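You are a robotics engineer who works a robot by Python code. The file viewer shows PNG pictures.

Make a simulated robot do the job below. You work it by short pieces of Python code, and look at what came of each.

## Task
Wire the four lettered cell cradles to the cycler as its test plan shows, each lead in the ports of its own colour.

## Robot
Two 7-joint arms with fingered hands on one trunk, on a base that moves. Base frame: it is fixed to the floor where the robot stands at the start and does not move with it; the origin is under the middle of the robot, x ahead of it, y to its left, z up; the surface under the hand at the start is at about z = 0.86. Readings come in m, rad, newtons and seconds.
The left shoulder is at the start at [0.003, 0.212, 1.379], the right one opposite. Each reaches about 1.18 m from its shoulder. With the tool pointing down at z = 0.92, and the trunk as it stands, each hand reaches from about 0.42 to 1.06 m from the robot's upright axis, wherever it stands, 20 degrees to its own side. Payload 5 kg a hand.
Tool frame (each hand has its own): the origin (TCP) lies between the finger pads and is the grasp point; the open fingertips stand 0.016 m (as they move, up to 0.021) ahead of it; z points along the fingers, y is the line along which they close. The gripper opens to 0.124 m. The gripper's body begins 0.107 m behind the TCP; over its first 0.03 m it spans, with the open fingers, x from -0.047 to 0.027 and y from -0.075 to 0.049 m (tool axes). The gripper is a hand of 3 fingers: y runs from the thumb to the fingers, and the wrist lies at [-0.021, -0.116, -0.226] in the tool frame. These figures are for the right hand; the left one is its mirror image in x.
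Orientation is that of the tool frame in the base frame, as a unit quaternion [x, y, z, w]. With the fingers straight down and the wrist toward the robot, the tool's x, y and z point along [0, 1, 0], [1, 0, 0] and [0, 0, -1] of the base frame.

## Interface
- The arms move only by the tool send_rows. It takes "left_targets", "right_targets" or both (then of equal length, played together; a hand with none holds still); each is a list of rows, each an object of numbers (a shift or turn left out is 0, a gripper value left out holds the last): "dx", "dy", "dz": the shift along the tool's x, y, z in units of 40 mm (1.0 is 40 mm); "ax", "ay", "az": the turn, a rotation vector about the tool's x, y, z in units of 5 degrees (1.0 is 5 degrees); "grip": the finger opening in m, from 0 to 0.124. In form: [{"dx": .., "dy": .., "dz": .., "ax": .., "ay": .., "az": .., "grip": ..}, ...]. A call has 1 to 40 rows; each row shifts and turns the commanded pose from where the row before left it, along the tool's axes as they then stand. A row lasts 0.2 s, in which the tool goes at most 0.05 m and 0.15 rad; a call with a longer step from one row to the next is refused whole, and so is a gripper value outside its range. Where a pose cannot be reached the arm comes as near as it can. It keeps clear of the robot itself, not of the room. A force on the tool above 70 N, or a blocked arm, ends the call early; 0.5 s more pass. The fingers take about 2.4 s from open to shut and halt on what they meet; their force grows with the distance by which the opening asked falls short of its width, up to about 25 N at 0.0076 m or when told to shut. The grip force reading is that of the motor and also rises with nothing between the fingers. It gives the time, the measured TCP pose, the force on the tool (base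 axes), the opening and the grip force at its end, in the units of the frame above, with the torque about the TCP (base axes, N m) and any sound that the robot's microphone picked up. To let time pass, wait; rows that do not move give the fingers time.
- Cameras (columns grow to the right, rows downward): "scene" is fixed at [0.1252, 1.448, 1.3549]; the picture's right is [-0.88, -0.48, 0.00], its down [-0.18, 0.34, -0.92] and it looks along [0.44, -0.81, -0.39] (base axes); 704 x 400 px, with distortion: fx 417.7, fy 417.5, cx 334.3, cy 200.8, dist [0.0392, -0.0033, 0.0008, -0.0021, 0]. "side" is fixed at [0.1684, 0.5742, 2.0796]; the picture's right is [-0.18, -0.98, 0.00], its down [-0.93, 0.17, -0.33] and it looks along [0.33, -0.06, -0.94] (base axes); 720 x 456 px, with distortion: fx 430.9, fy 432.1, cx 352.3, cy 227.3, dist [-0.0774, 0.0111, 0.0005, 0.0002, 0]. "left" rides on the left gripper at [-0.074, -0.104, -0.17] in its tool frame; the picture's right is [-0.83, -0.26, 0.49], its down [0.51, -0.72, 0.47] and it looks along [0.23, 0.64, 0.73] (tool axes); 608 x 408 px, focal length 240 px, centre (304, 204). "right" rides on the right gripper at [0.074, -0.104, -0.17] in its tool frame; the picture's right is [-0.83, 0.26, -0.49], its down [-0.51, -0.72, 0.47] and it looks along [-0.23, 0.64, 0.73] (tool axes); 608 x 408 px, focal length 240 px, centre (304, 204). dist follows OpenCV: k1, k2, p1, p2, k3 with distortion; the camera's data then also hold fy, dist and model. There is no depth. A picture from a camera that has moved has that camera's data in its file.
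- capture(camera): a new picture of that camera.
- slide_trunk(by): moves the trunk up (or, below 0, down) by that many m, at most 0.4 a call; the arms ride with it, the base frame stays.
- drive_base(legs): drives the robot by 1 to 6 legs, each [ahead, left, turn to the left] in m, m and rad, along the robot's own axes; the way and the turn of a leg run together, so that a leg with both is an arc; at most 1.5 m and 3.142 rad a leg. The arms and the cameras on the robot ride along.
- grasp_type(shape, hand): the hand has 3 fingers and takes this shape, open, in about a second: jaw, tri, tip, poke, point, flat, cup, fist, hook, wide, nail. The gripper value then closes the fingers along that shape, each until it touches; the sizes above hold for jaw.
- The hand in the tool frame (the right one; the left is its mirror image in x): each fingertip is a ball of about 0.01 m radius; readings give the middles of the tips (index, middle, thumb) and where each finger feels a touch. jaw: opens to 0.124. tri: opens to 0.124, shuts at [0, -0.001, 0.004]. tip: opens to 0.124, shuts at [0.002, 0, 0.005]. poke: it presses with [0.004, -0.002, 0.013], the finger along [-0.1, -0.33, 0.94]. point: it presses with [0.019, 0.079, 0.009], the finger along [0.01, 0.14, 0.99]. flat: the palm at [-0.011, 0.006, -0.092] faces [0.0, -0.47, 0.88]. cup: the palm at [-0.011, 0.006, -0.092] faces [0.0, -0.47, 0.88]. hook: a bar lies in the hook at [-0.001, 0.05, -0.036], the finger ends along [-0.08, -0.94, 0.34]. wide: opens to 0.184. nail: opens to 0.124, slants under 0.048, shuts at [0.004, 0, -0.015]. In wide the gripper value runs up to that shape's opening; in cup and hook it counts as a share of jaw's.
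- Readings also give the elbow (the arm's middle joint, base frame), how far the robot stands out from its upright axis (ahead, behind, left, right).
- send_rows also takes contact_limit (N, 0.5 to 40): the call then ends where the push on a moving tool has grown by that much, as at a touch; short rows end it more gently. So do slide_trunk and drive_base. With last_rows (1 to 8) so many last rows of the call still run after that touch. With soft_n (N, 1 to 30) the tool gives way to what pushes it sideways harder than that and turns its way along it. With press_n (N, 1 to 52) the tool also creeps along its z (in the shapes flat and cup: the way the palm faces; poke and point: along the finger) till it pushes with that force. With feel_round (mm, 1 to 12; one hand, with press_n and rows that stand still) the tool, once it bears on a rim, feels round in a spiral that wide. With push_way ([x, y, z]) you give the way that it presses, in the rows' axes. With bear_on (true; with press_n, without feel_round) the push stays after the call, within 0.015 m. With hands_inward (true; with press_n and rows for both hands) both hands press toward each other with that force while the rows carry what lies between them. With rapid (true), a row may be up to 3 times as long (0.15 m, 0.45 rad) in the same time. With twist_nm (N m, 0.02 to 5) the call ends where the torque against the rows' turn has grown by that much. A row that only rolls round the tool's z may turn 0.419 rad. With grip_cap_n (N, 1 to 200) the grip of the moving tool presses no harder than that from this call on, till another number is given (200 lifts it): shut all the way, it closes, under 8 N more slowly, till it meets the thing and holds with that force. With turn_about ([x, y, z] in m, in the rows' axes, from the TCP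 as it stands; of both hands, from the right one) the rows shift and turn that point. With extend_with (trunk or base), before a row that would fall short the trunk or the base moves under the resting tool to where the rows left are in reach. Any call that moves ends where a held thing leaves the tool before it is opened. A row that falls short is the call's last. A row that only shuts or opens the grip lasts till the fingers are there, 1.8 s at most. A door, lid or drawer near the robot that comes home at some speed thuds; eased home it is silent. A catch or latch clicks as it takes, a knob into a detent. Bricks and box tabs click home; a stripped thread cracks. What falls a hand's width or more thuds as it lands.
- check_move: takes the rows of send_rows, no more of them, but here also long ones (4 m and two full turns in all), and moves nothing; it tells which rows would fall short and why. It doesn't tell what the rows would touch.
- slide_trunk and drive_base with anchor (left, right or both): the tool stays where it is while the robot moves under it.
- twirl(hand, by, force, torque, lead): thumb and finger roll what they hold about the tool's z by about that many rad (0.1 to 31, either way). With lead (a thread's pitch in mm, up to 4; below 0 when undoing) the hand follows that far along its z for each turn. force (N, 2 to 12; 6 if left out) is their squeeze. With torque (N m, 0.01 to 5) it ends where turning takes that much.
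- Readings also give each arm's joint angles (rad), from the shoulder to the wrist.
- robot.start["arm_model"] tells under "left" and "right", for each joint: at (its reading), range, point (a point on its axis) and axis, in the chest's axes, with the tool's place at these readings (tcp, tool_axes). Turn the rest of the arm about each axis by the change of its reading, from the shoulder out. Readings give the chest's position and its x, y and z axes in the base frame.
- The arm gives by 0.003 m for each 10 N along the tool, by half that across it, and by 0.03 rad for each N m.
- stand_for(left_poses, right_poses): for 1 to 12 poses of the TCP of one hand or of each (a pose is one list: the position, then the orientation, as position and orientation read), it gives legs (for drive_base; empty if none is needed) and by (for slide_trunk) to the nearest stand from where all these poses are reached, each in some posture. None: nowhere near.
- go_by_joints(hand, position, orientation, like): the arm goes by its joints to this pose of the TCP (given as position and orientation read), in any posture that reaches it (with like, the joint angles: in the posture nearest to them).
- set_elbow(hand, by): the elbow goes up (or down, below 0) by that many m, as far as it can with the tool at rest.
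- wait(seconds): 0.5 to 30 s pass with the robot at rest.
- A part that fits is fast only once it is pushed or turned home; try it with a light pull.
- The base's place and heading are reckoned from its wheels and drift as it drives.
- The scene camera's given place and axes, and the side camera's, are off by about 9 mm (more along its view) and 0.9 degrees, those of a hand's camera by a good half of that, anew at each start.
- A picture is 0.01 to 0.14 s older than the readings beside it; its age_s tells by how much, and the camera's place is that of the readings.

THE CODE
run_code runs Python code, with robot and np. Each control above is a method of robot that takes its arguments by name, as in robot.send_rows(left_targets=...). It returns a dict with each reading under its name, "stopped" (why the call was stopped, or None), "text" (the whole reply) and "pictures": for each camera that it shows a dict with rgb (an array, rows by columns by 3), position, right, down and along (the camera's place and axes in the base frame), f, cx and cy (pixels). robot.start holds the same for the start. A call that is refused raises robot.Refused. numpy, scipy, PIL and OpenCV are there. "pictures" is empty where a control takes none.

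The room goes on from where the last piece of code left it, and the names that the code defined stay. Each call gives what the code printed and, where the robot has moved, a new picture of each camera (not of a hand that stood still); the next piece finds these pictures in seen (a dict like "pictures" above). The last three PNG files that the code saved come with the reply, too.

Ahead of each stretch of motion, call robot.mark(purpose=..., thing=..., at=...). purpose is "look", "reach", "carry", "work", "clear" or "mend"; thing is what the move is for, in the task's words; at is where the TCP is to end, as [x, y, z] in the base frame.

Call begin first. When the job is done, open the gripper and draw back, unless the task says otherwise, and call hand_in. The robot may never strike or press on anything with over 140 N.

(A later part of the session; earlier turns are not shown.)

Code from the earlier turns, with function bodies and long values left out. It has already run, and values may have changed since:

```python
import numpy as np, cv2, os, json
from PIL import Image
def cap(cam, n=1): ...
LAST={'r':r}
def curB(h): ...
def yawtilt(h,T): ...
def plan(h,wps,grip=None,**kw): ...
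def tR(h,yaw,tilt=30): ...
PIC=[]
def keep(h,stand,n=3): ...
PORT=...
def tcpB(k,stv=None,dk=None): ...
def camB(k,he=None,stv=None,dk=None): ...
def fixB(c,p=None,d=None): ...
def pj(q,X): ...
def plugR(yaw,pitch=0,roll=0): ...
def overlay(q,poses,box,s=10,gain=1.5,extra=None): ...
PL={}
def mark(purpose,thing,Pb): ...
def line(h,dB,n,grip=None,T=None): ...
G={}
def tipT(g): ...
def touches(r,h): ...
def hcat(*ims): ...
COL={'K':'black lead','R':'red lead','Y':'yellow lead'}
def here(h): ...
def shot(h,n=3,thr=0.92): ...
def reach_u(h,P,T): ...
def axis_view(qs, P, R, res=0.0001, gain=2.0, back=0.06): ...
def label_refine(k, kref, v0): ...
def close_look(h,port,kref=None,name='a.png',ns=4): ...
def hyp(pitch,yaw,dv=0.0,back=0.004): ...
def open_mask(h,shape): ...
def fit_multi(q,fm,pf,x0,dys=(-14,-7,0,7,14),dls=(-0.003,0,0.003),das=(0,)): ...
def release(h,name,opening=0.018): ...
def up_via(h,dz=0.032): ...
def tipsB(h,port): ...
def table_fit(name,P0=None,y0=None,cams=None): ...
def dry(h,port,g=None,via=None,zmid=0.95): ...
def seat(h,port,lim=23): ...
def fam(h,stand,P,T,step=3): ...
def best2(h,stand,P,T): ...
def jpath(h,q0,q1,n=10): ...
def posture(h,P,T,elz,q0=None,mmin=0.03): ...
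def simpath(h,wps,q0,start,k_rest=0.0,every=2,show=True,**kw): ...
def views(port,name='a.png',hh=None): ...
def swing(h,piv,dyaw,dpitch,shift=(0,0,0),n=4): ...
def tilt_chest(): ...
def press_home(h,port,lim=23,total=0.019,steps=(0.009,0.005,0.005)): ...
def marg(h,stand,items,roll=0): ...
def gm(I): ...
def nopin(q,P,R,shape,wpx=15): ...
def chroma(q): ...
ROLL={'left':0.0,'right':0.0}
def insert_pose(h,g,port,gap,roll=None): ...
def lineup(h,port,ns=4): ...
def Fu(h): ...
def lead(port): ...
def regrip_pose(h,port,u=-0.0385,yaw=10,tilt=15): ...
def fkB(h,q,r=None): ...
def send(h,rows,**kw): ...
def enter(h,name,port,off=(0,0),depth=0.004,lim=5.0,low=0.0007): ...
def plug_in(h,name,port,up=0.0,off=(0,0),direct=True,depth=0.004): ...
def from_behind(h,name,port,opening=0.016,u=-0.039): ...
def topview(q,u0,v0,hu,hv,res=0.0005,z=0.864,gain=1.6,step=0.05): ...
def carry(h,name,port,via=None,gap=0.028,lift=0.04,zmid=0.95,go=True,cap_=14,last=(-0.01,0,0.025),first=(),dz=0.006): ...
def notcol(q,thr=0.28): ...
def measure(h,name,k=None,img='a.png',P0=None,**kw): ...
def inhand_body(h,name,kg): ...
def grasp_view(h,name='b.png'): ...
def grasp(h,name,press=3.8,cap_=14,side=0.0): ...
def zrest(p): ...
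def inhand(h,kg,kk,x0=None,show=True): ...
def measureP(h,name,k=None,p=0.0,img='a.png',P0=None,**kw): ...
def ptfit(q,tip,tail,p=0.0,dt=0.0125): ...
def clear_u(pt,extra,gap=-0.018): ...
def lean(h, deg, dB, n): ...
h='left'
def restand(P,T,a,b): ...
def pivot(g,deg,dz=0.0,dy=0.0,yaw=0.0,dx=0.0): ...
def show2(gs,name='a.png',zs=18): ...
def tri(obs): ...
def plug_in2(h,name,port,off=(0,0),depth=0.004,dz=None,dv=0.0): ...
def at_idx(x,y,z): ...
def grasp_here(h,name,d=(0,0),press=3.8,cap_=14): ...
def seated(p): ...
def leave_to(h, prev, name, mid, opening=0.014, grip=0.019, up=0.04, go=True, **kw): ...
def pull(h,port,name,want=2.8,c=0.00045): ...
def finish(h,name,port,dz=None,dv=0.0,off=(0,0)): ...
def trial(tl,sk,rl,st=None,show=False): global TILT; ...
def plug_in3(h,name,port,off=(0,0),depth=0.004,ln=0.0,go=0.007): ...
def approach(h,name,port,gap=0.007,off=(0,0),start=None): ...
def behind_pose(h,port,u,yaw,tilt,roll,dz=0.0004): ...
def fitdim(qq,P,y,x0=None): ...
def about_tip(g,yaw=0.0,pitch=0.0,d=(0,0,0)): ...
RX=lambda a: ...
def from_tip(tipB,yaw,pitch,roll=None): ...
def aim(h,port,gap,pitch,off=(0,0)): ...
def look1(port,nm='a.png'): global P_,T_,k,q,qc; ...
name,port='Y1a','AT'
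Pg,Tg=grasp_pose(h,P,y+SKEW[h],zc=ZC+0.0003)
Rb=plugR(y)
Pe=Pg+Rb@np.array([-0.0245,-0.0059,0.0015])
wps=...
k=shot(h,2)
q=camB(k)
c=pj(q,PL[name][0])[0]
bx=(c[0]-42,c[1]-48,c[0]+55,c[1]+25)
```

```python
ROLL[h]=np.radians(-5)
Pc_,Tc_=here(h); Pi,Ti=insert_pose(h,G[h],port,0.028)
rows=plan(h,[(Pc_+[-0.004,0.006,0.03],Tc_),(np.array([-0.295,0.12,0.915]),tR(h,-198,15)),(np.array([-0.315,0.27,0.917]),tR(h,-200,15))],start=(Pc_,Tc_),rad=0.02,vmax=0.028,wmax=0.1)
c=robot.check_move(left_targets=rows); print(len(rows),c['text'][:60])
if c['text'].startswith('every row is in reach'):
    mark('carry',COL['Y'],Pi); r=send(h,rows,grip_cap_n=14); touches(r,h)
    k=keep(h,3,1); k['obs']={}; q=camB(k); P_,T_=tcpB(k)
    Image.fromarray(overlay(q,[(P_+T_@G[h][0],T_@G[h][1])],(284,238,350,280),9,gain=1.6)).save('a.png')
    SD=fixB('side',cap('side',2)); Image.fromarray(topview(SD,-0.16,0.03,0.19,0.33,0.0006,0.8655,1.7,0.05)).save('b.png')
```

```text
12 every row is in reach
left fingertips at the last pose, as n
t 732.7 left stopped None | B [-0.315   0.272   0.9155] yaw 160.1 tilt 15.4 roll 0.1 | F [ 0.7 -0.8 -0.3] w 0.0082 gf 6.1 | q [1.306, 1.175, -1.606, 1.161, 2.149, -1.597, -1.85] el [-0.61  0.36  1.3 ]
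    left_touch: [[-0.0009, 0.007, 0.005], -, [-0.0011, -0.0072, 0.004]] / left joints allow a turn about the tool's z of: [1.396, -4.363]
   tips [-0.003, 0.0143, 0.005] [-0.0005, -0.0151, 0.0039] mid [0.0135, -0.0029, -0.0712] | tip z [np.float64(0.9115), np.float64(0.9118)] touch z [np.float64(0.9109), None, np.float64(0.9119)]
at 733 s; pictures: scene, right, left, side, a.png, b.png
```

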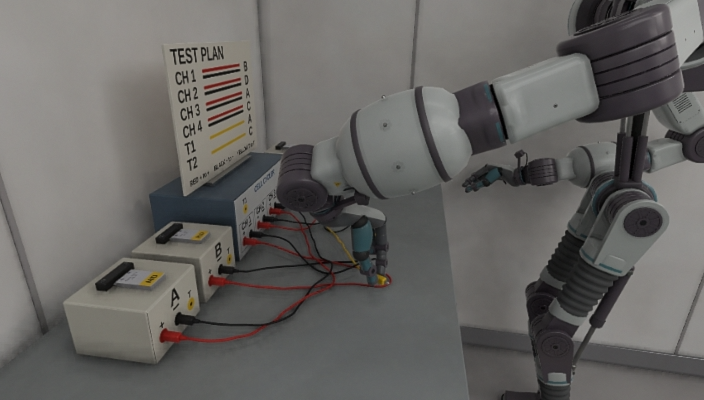

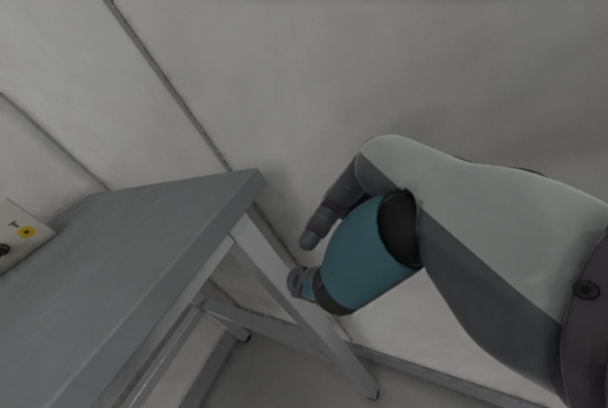

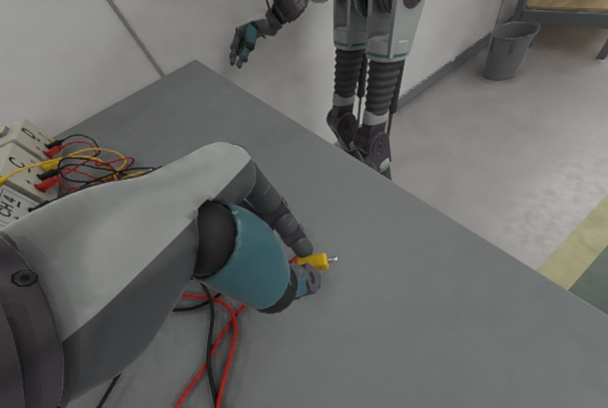

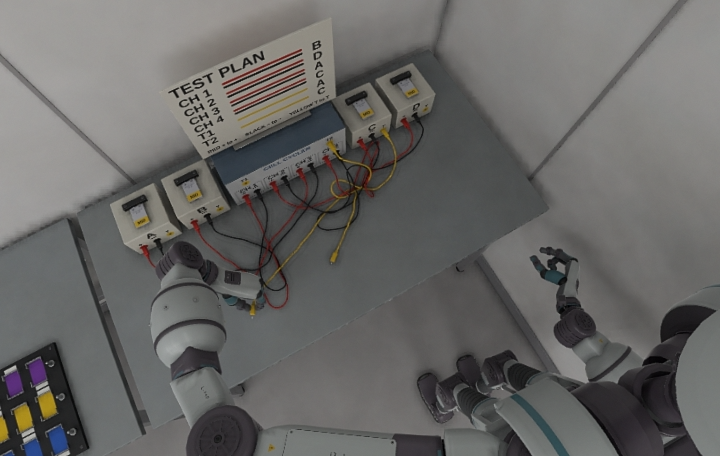

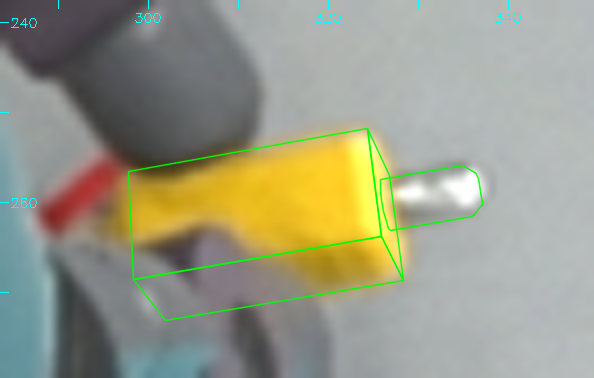

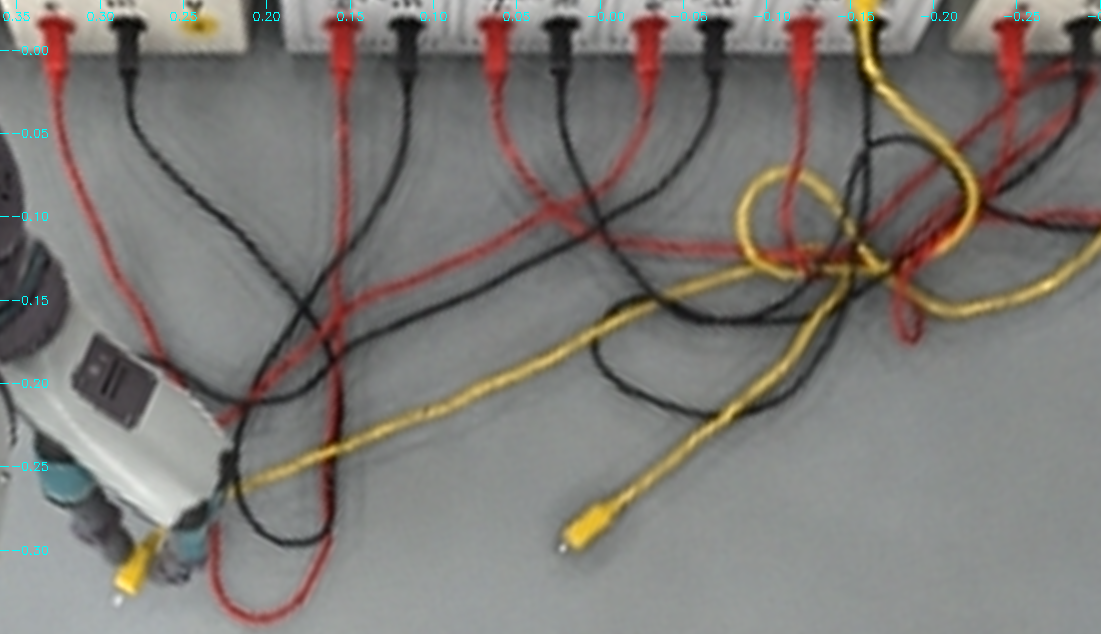

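```python
SD=fixB('side',cap('side',6)); SC=fixB('scene',cap('scene',4))
c=pj(SD,np.array([-0.135,-0.11,0.87]))[0]
Image.fromarray(overlay(SD,[],(c[0]-40,c[1]-30,c[0]+40,c[1]+30),13,gain=1.7)).save('a.png')
c=pj(SC,np.array([-0.24,0.2,0.885]))[0]
Image.fromarray(overlay(SC,[],(c[0]-70,c[1]-45,c[0]+55,c[1]+35),8,gain=1.8)).save('b.png')
print(LAST['r']['left_force'],LAST['r']['left_mean force'])
```

```text
Traceback (most recent call last):
  File "code273", line 6, in <module>
    print(LAST['r']['left_force'],LAST['r']['left_mean force'])
                                  ~~~~~~~~~^^^^^^^^^^^^^^^^^^^
KeyError: 'left_mean force'
at 733 s; pictures: a.png, b.png
```

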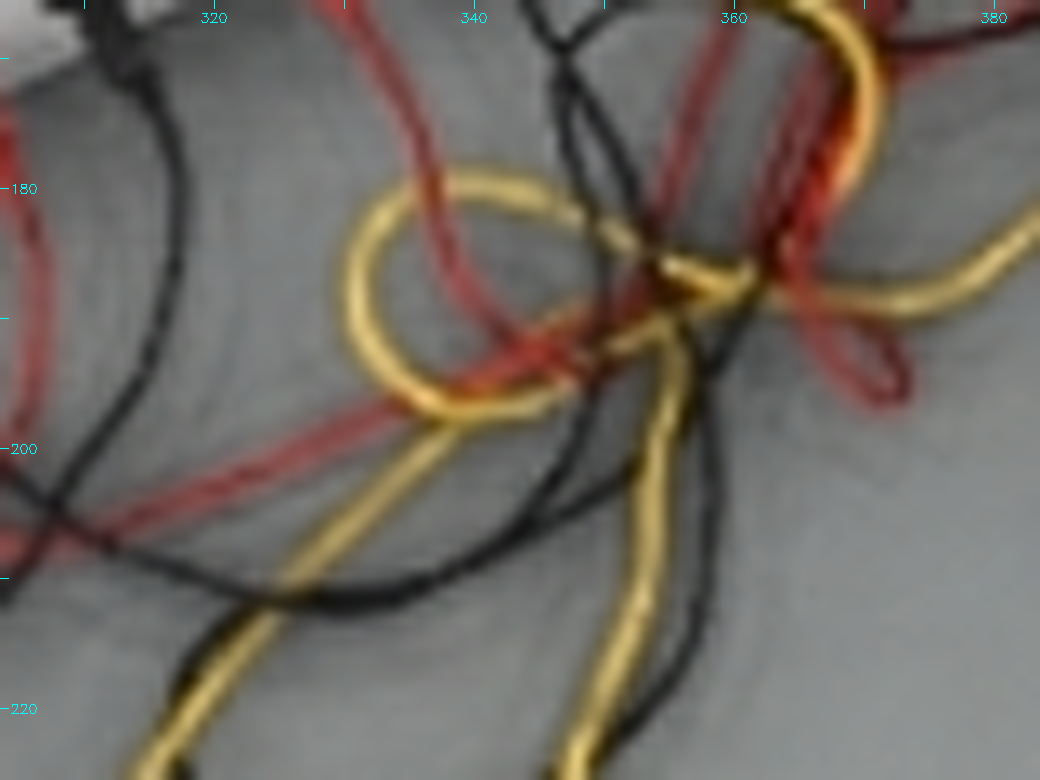

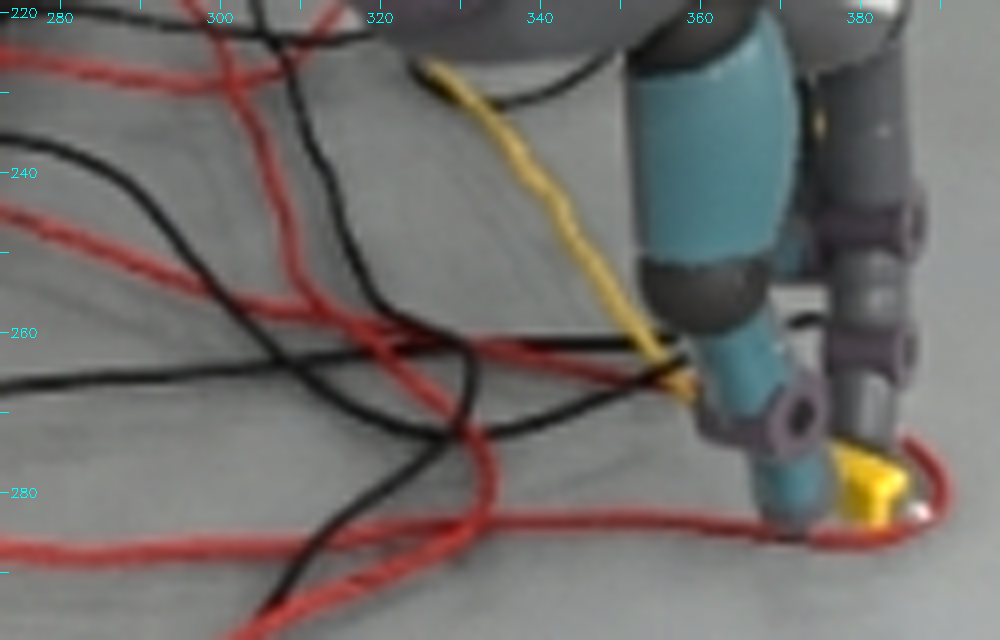

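```python
idx=[i for i in range(len(PIC)-14,len(PIC))]
for i in idx: print(i,tcpB(PIC[i])[0].round(3),PIC[i]['stand'])
ka=[PIC[i] for i in idx if abs(tcpB(PIC[i])[0][0]+0.1737)<0.003][0]
kb=[PIC[i] for i in range(len(PIC)-20,len(PIC)) if abs(tcpB(PIC[i])[0][0]+0.0577)<0.003][0]
Image.fromarray(overlay(camB(ka),[],(295,200,425,285),9,gain=2.0)).save('a.png')
Image.fromarray(overlay(camB(kb),[],(215,85,345,200),8,gain=2.0)).save('b.png')
```

```text
161 [-0.269 -0.388  0.877] 3
162 [-0.057 -0.32   0.905] 3
163 [-0.029 -0.33   0.906] 1
164 [-0.028 -0.319  0.906] 3
165 [-0.025 -0.318  0.906] 3
166 [-0.019 -0.321  0.905] 3
167 [-0.02  -0.32   0.904] 3
168 [-0.02  -0.32   0.904] 3
169 [-0.174 -0.208  1.002] 3
170 [-0.233  0.023  0.911] 3
171 [-0.229  0.025  0.882] 3
172 [-0.253  0.026  0.88 ] 3
173 [-0.254  0.026  0.877] 3
174 [-0.314  0.271  0.916] 3
at 733 s; pictures: a.png, b.png
```

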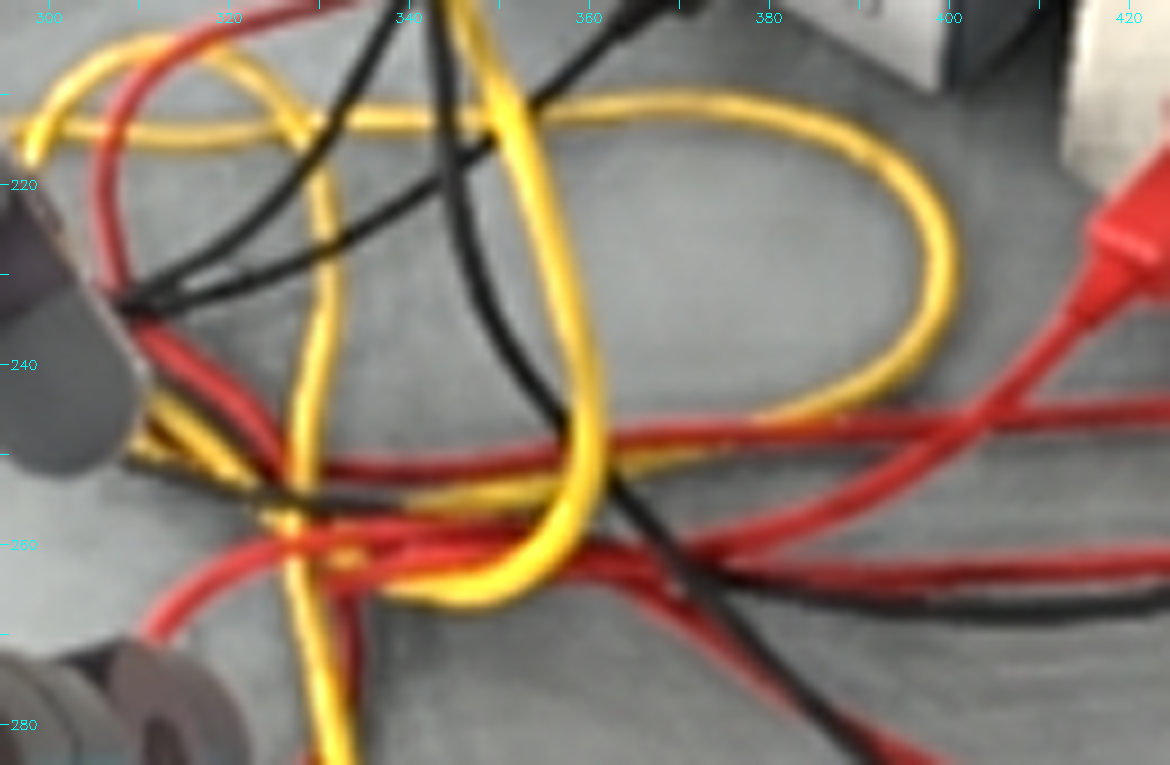

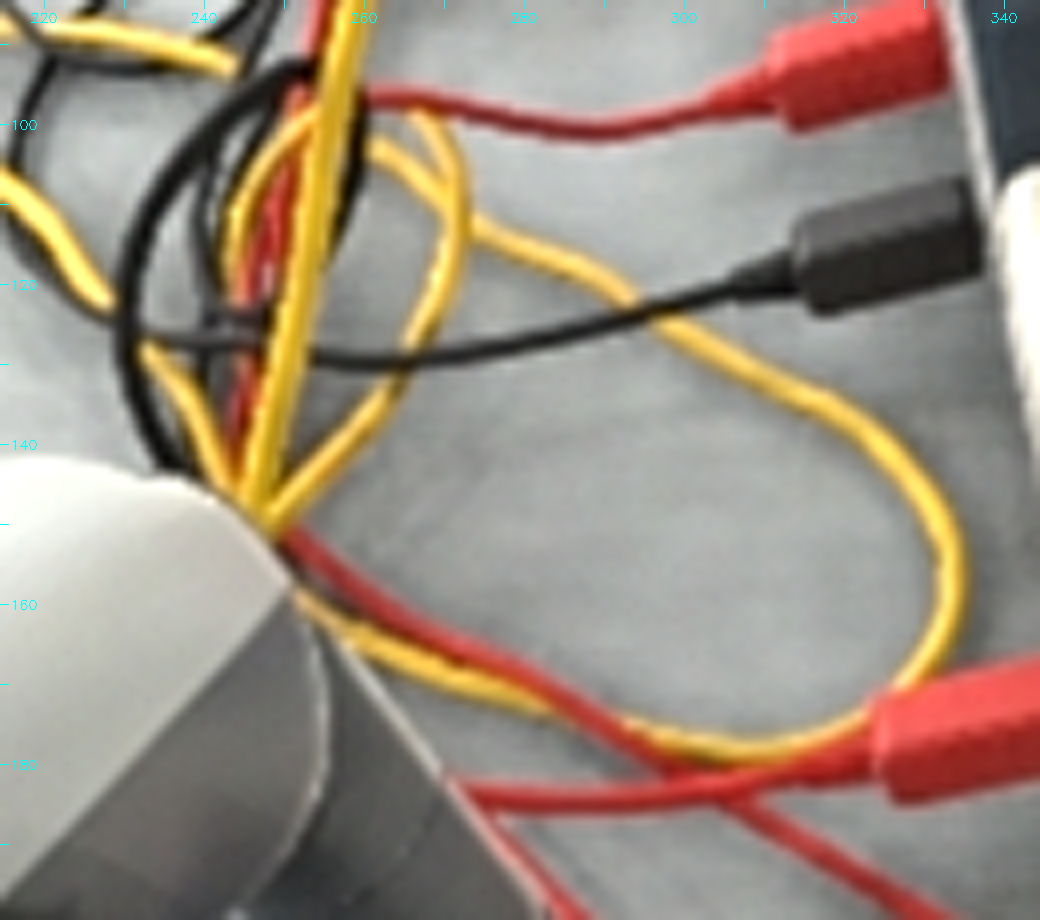

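```python
rows=plan(h,[(np.array([-0.305,0.42,0.917]),tR(h,-195,15))],start=curB(h),rad=0.02,vmax=0.022,wmax=0.1)
c=robot.check_move(left_targets=rows); print(len(rows),c['text'][:60])
if c['text'].startswith('every row is in reach'):
    mark('carry',COL['Y'],Pi); r=send(h,rows,grip_cap_n=14); touches(r,h)
    k=keep(h,3,1); k['obs']={}; q=camB(k); P_,T_=tcpB(k)
    Image.fromarray(overlay(q,[(P_+T_@G[h][0],T_@G[h][1])],(284,238,350,280),9,gain=1.6)).save('a.png')
    SD=fixB('side',cap('side',3)); Image.fromarray(topview(SD,-0.16,0.09,0.19,0.36,0.0006,0.8655,1.7,0.05)).save('b.png')
    c=pj(SD,np.array([-0.16,-0.06,0.87]))[0]
    Image.fromarray(overlay(SD,[],(c[0]-40,c[1]-35,c[0]+40,c[1]+35),12,gain=1.7)).save('c.png')
```

```text
9 every row is in reach
left fingertips at the last pose, as n
t 735.0 left stopped None | B [-0.3056  0.4181  0.9182] yaw 164.7 tilt 15.0 roll 0.3 | F [ 1.7 -1.3  0.6] w 0.0077 gf 6.6 | q [1.276, 1.065, -1.576, 0.611, 2.135, -1.799, -2.161] el [-0.57  0.32  1.28]
    left_touch: [[-0.0007, 0.0066, 0.0047], -, [-0.0024, -0.0069, 0.0037]] / left joints allow a turn about the tool's z of: [0.873, -4.887]
   tips [-0.003, 0.0143, 0.005] [-0.0016, -0.0155, 0.0035] mid [0.0135, -0.0029, -0.0712] | tip z [np.float64(0.9142), np.float64(0.9151)] touch z [np.float64(0.9139), None, np.float64(0.9152)]
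at 736 s; pictures: scene, left, side, a.png, b.png, c.png
```

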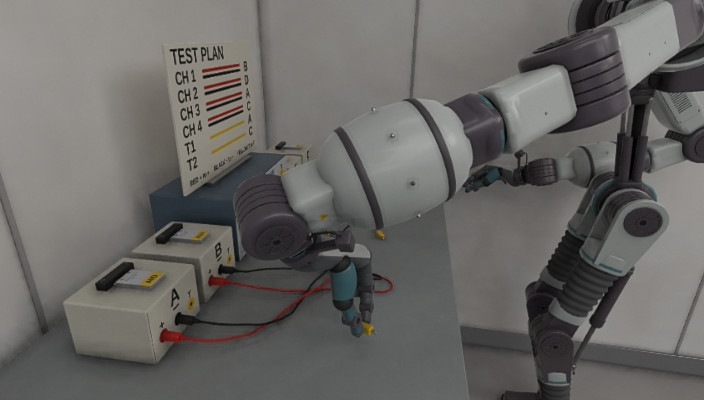

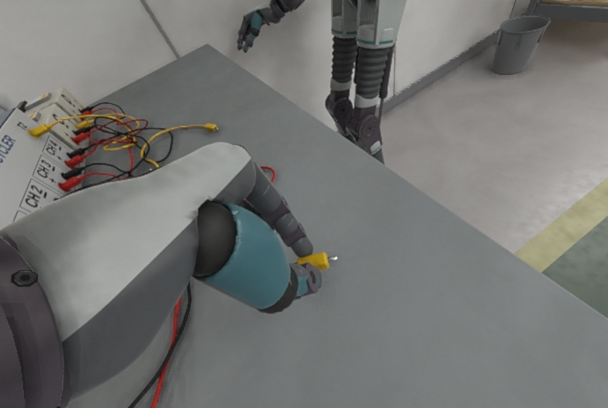

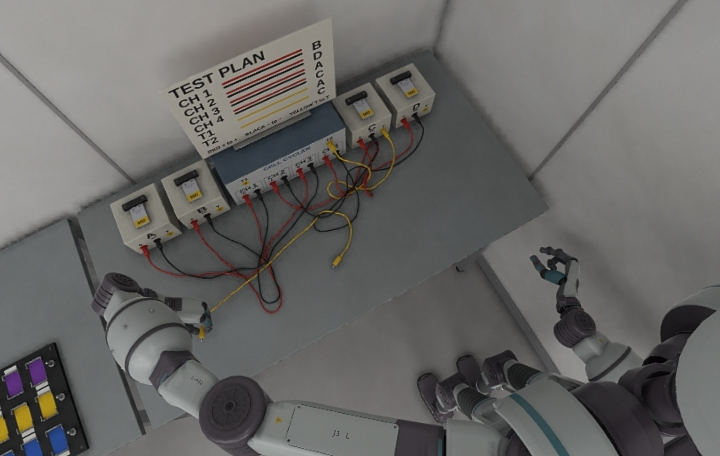

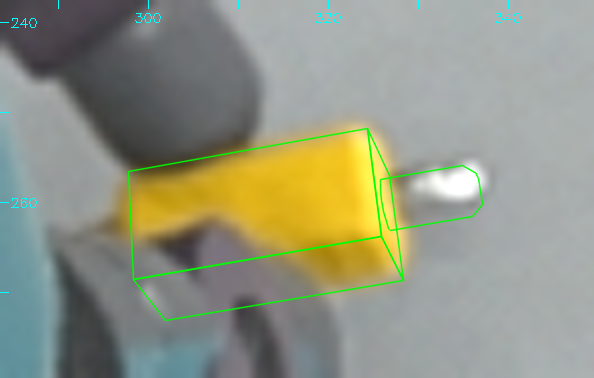

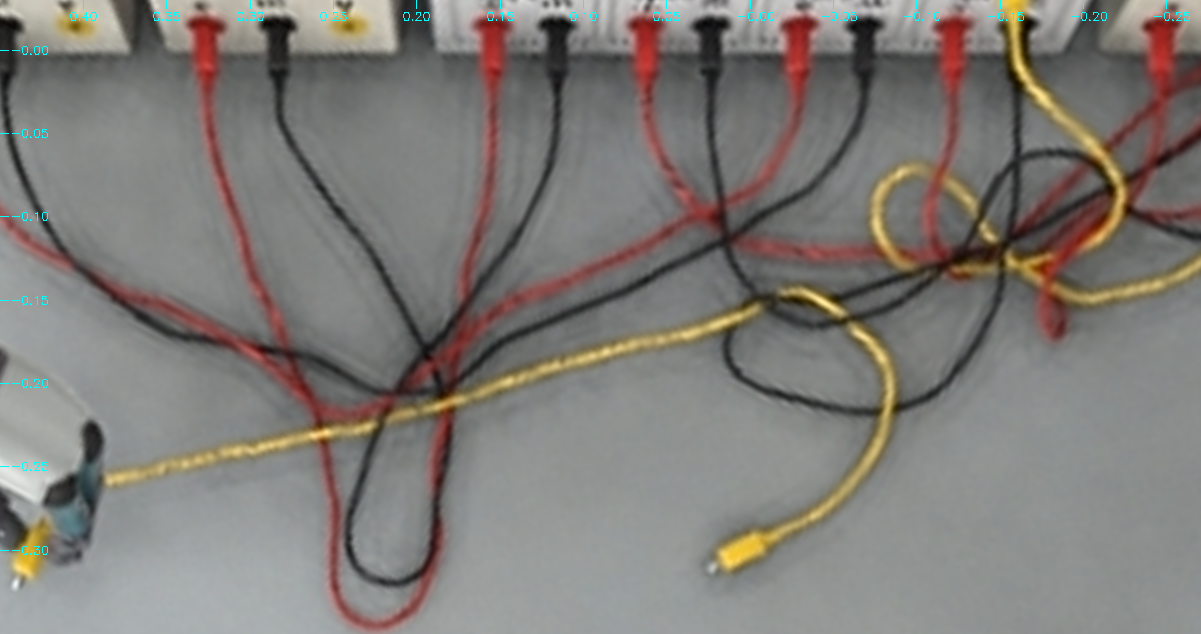

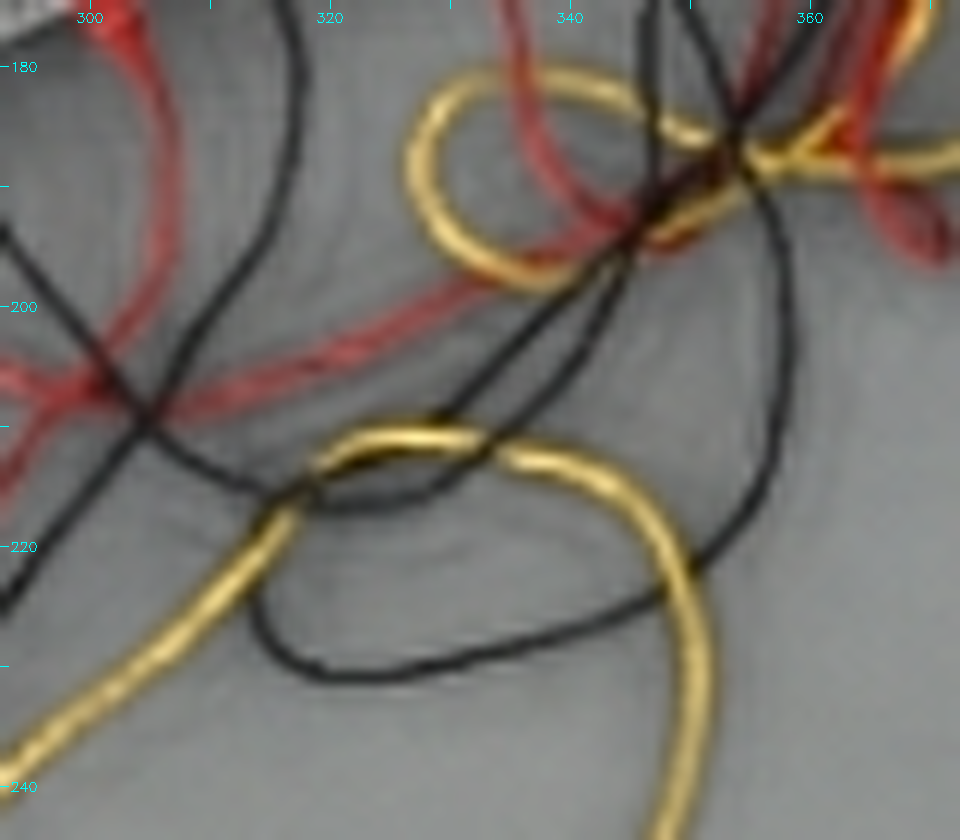

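```python
wps=[(np.array([-0.275,0.375,0.938]),tR(h,-168,15)),(np.array([-0.24,0.335,0.947]),tR(h,-112,15)),(np.array([-0.195,0.35,0.947]),tR(h,-55,15)),(np.array([-0.125,0.42,0.936]),tR(h,0,15))]
rows=plan(h,wps,start=curB(h),rad=0.03,vmax=0.028,wmax=0.13)
c=robot.check_move(left_targets=rows[:40]); print(len(rows),c['text'][:60])
if c['text'].startswith('every row is in reach') and len(rows)<=40:
    mark('carry',COL['Y'],Pi); r=send(h,rows,grip_cap_n=14); touches(r,h)
    k=keep(h,3,1); k['obs']={}; q=camB(k); P_,T_=tcpB(k); qc=fixB('scene',cap('scene',1))
    show2([None,G[h]],zs=18)
    c=pj(qc,P_)[0]; Image.fromarray(overlay(qc,[],(c[0]-70,c[1]-60,c[0]+120,c[1]+50),6,gain=1.8)).save('b.png')
```

```text
29 every row is in reach
left fingertips at the last pose, as n
t 742.3 left stopped None | B [-0.1247  0.4212  0.9355] yaw 0.2 tilt 15.2 roll 0.5 | F [ 0.2 -0.9  0.1] w 0.007 gf 6.3 | q [1.325, 1.197, -1.587, 1.307, 0.787, -1.222, 2.159] el [-0.61  0.36  1.31]
    left_touch: [[-0.0038, 0.0071, 0.0053], -, [-0.0014, -0.0057, 0.0054]] / left joints allow a turn about the tool's z of: [1.396, -1.571]
   tips [-0.003, 0.0143, 0.005] [-0.0019, -0.0157, 0.0043] mid [0.0135, -0.0029, -0.0712] | tip z [np.float64(0.9316), np.float64(0.9317)] touch z [np.float64(0.9314), None, np.float64(0.9306)]
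tip-port [-94.9  18.4  30.3] pitch 0.3 yaw -12.2
at 744 s; pictures: scene, left, side, a.png, b.png
```

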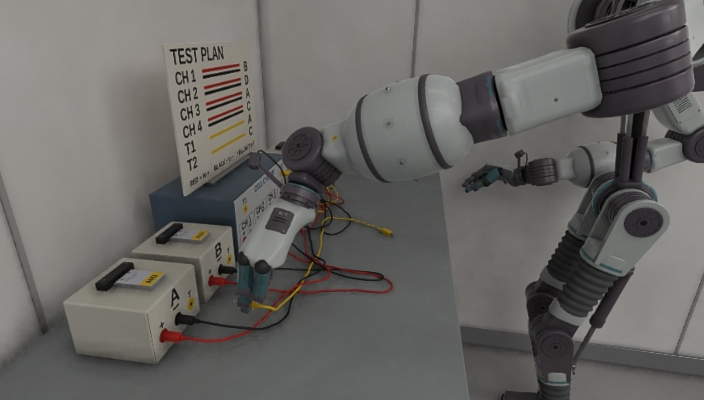

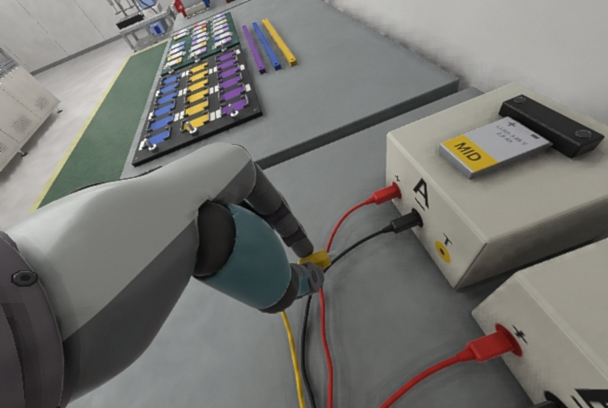

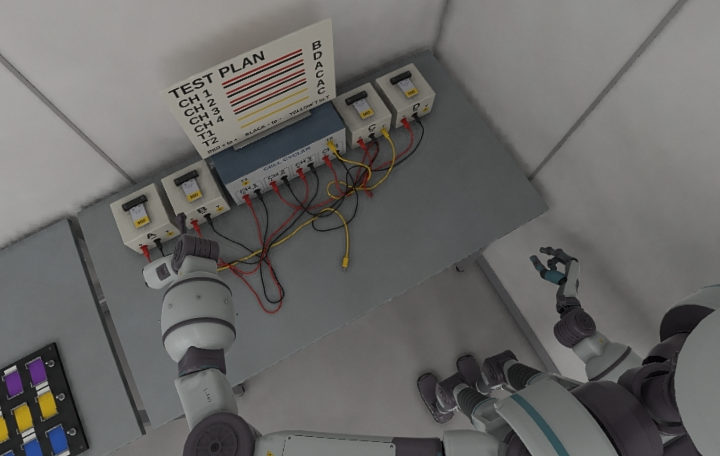

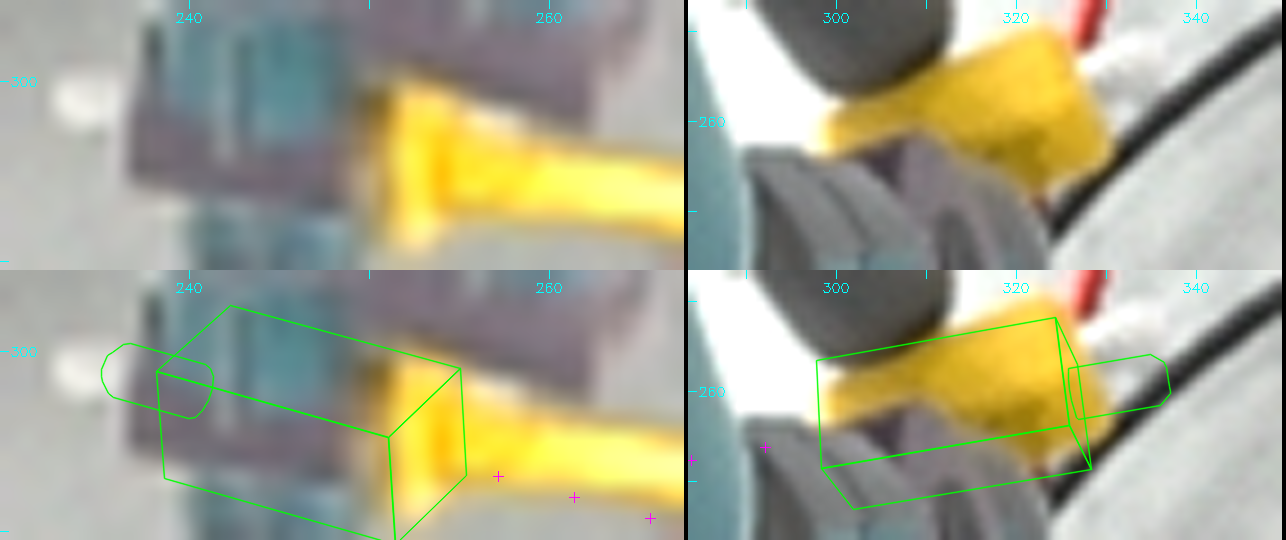

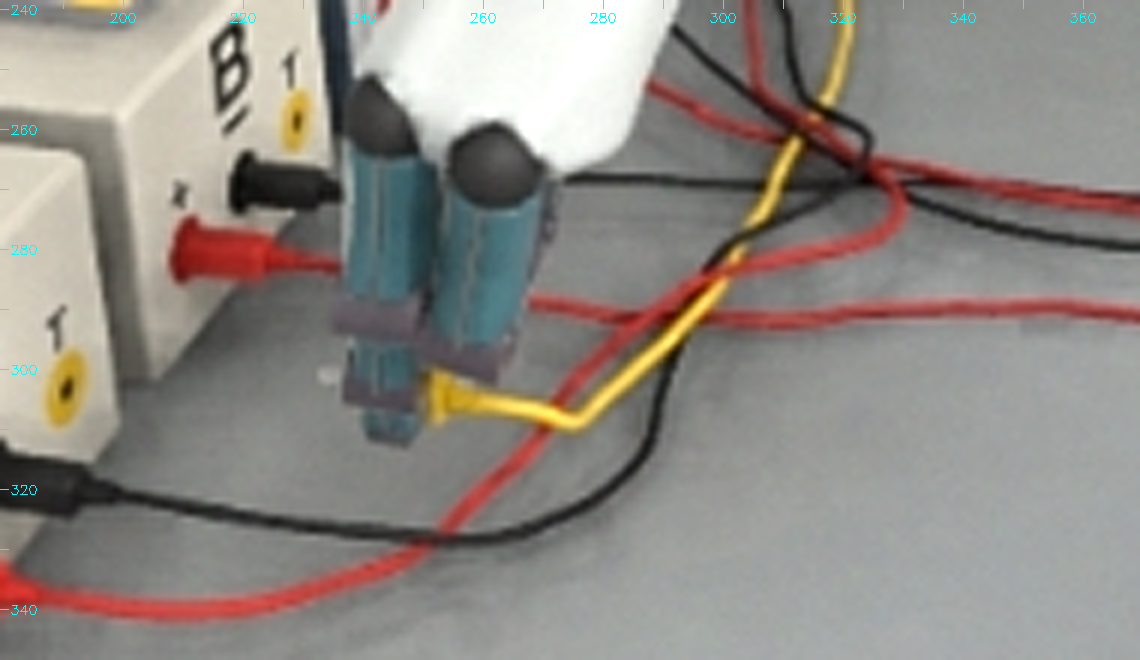

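```python
k=shot(h,2,thr=0.88); print(k['obs']); q=camB(k); P_,T_=tcpB(k); qc=fixB('scene',cap('scene',2)); print(P_-curB(h)[0])
c=pj(qc,P_+T_@G[h][0])[0]
ia=overlay(qc,[],(228,292,268,314),20,gain=1.6); ib=overlay(q,[],(290,240,346,274),14,gain=1.25)
Image.fromarray(np.vstack([np.pad(i,((0,0),(0,800-i.shape[1]),(0,0))) for i in(ia,ib)])).save('a.png')
Image.fromarray(hcat(overlay(q,[seated('A-'),seated('A+')],(365,175,470,275),6,gain=1.5,extra=[PORT['AT'][None]]),overlay(qc,[seated('A-')],(165,285,205,335),12,gain=1.6,extra=[PORT['AT'][None]]))).save('b.png')
```

```text
refine n=1 [-0.2 -0.1 -0.4  0.8 -1.1 -0. ] rms px 0.05
{'AT': array([442.10897315, 251.39355922])}
[ 0.0008726  -0.0013175  -0.00023654]
at 749 s; pictures: a.png, b.png
```

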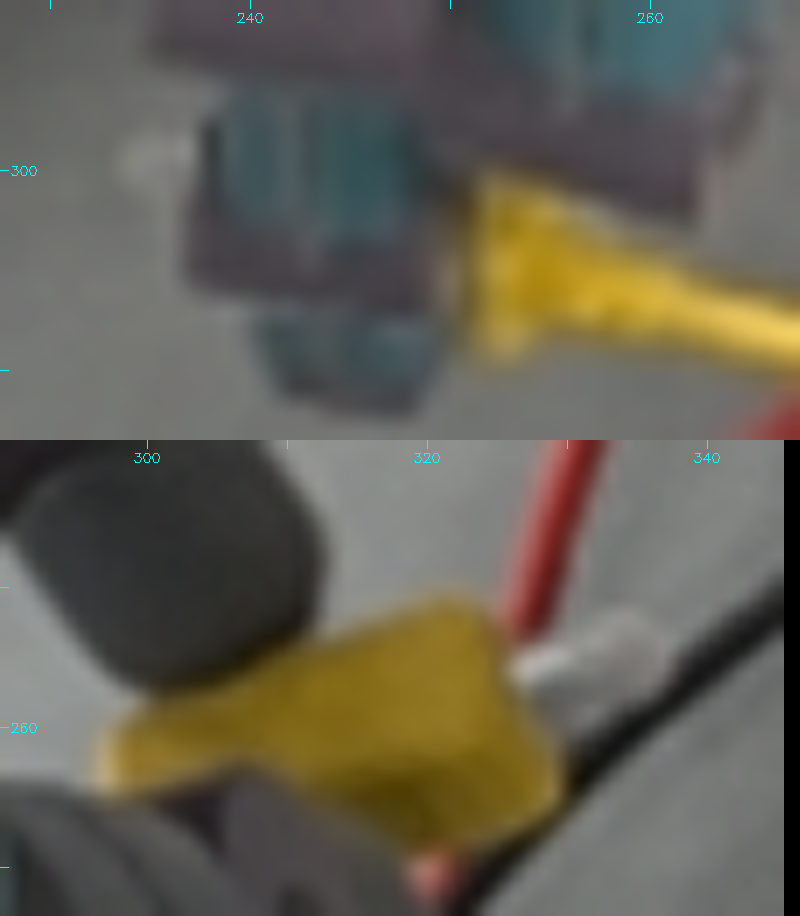

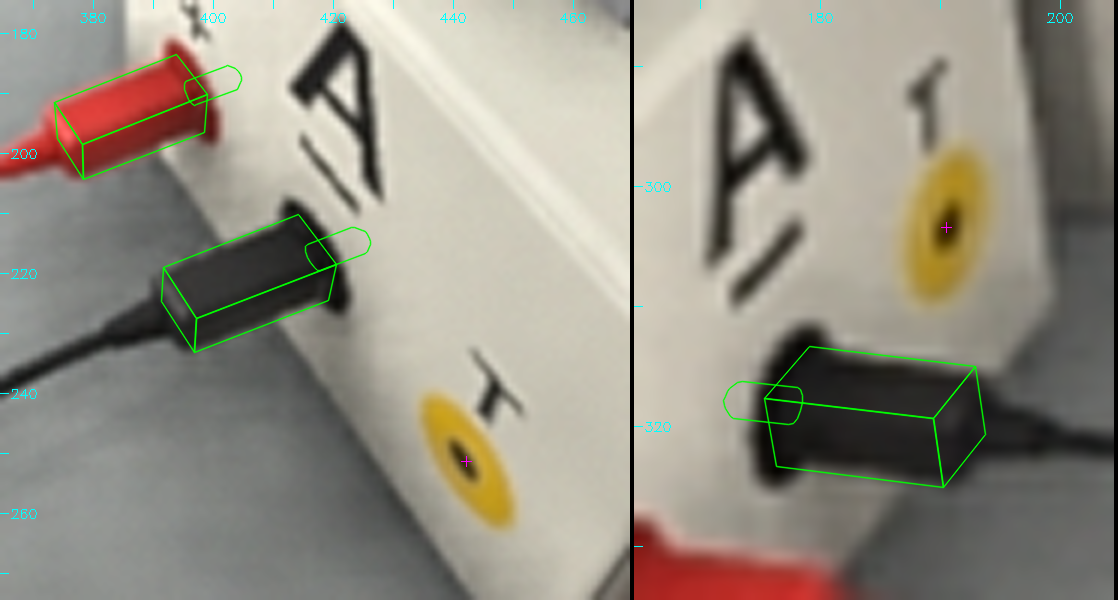

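```python
A_=tri([(q,(336.3,254.3)),(qc,(233.7,299.5))]); B_=tri([(q,(298.3,265.8)),(qc,(253.3,305.2))])
print((A_-P_)*1e3,(B_-P_)*1e3,np.linalg.norm(A_-B_)); print(pj(q,A_),pj(qc,A_),pj(q,B_),pj(qc,B_))
def from_pts(A,B,roll=0):
    e=(A-B)/np.linalg.norm(A-B); R_=plugR(np.arctan2(e[1],e[0]),np.arcsin(e[2]),np.radians(roll)); return (T_.T@(A-e*0.022-P_),T_.T@R_)
g1=from_pts(A_,B_,0); g2=from_pts(A_,B_,-15)
print(g1[0],G[h][0])
def show3(gs,nm='a.png'):
    ims=[];ims2=[]; c=pj(qc,P_+T_@gs[0][0])[0]
    for g in gs:
        gB=[(P_+T_@g[0],T_@g[1])]; ex=[(gB[0][0]-gB[0][1][:,0]*d)[None] for d in(0.02,0.028,0.036)]
        print('tip-port',((P_+T_@tipT(g)-PORT[port])*1e3).round(1),'pitch %.1f yaw %.1f'%(np.degrees(np.arcsin(gB[0][1][2,0])),np.degrees(np.arctan2(gB[0][1][1,0],gB[0][1][0,0]))))
        ims.append(overlay(qc,gB,(c[0]-18,c[1]-9,c[0]+24,c[1]+9),16,gain=1.8,extra=ex)); ims2.append(overlay(q,gB,(288,245,346,275),10,gain=1.5,extra=ex))
    Image.fromarray(hcat(np.vstack(ims),np.vstack(ims2))).save(nm)
show3([g1,g2])
ft=np.array(LAST['r'][h+'_fingertips']); print([pj(qc,P_+T_@ft[i]) for i in(0,2)])
```

```text
[31.04561713 -2.47734761 -7.59833892] [ -5.02165865   2.12636859 -10.79109447] 0.03649981196104338
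[[336.65432982 253.95833203]] [[233.97122593 299.51522123]] [[298.8469869  265.30391644]] [[253.71601119 305.16404304]]
[-0.00646552  0.00025781  0.01164086] [-0.0049645  -0.00039583  0.01268534]
tip-port [-92.7  19.5  33.5] pitch 5.0 yaw -7.3
tip-port [-92.7  19.5  33.5] pitch 5.0 yaw -7.3
[array([[245.20939125, 305.51308998]]), array([[252.80156678, 294.75200673]])]
at 749 s; pictures: a.png
```

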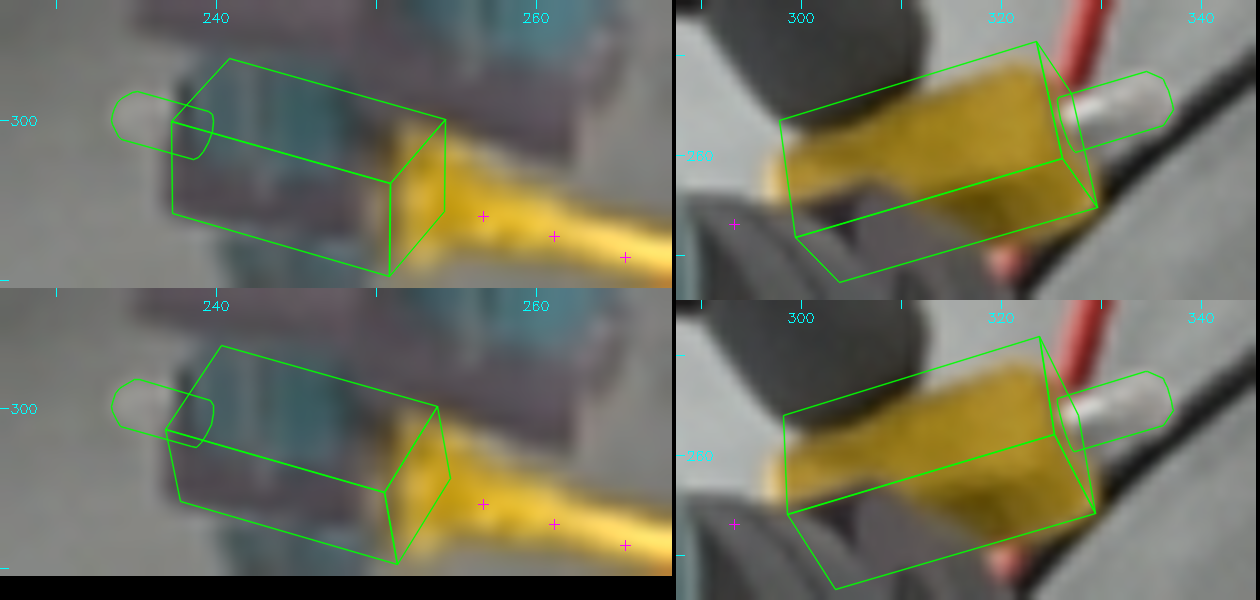

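```python
G[h]=g1
Pi,Ti=insert_pose(h,G[h],port,0.012); print(np.degrees(yawtilt(h,Ti)))
rows=plan(h,[(Pi+[-0.035,0.004,0.012],Ti),(Pi+[-0.012,0,0.0005],Ti),(Pi,Ti)],start=(P_,T_),rad=0.012,vmax=0.02,vend=0.004,wmax=0.08)
c=robot.check_move(left_targets=rows+line(h,[0.03,0,0],2,T=Ti)); print(len(rows),c['text'][:60])
if c['text'].startswith('every row is in reach'):
    mark('carry',COL['Y'],Pi); r=send(h,rows,grip_cap_n=14); touches(r,h)
    k=keep(h,3,1); k['obs']={}; q=camB(k); P_,T_=tcpB(k); qc=fixB('scene',cap('scene',1))
    gB=(P_+T_@G[h][0],T_@G[h][1]); print('tip-port',((P_+T_@tipT(G[h])-PORT[port])*1e3).round(1))
    ia=overlay(qc,[],(184,292,228,316),16,gain=1.6,extra=[PORT[port][None]]); ib=overlay(qc,[gB],(184,292,228,316),16,gain=1.6,extra=[PORT[port][None]])
    ic=overlay(q,[],(290,238,356,276),10,gain=1.4,extra=[PORT[port][None]]); id_=overlay(q,[gB,seated('A-')],(290,238,356,276),10,gain=1.4,extra=[PORT[port][None]])
    Image.fromarray(hcat(np.vstack([ia,ib]),np.vstack([ic,id_]))).save('a.png')
```

```text
[ 7.36382269  9.70107786 -4.18399629]
6 every row is in reach
left fingertips at the last pose, as n
t 753.0 left stopped None | B [-0.0421  0.3999  0.9057] yaw 7.7 tilt 9.7 roll -4.3 | F [-0.1 -0.7 -0.3] w 0.0078 gf 5.9 | q [1.337, 0.885, -1.55, 0.799, 0.962, -1.251, 1.983] el [-0.51  0.26  1.27]
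    left_touch: [[-0.002, 0.0065, 0.0067], -, [-0.0011, -0.0055, 0.0051]] / left joints allow a turn about the tool's z of: [1.222, -0.349]
   tips [-0.003, 0.0143, 0.005] [-0.001, -0.0151, 0.0031] mid [0.0135, -0.0029, -0.0712] | tip z [np.float64(0.9002), np.float64(0.9039)] touch z [np.float64(0.899), None, np.float64(0.9013)]
tip-port [-11.9   1.8   1.1]
at 754 s; pictures: scene, left, side, a.png
```

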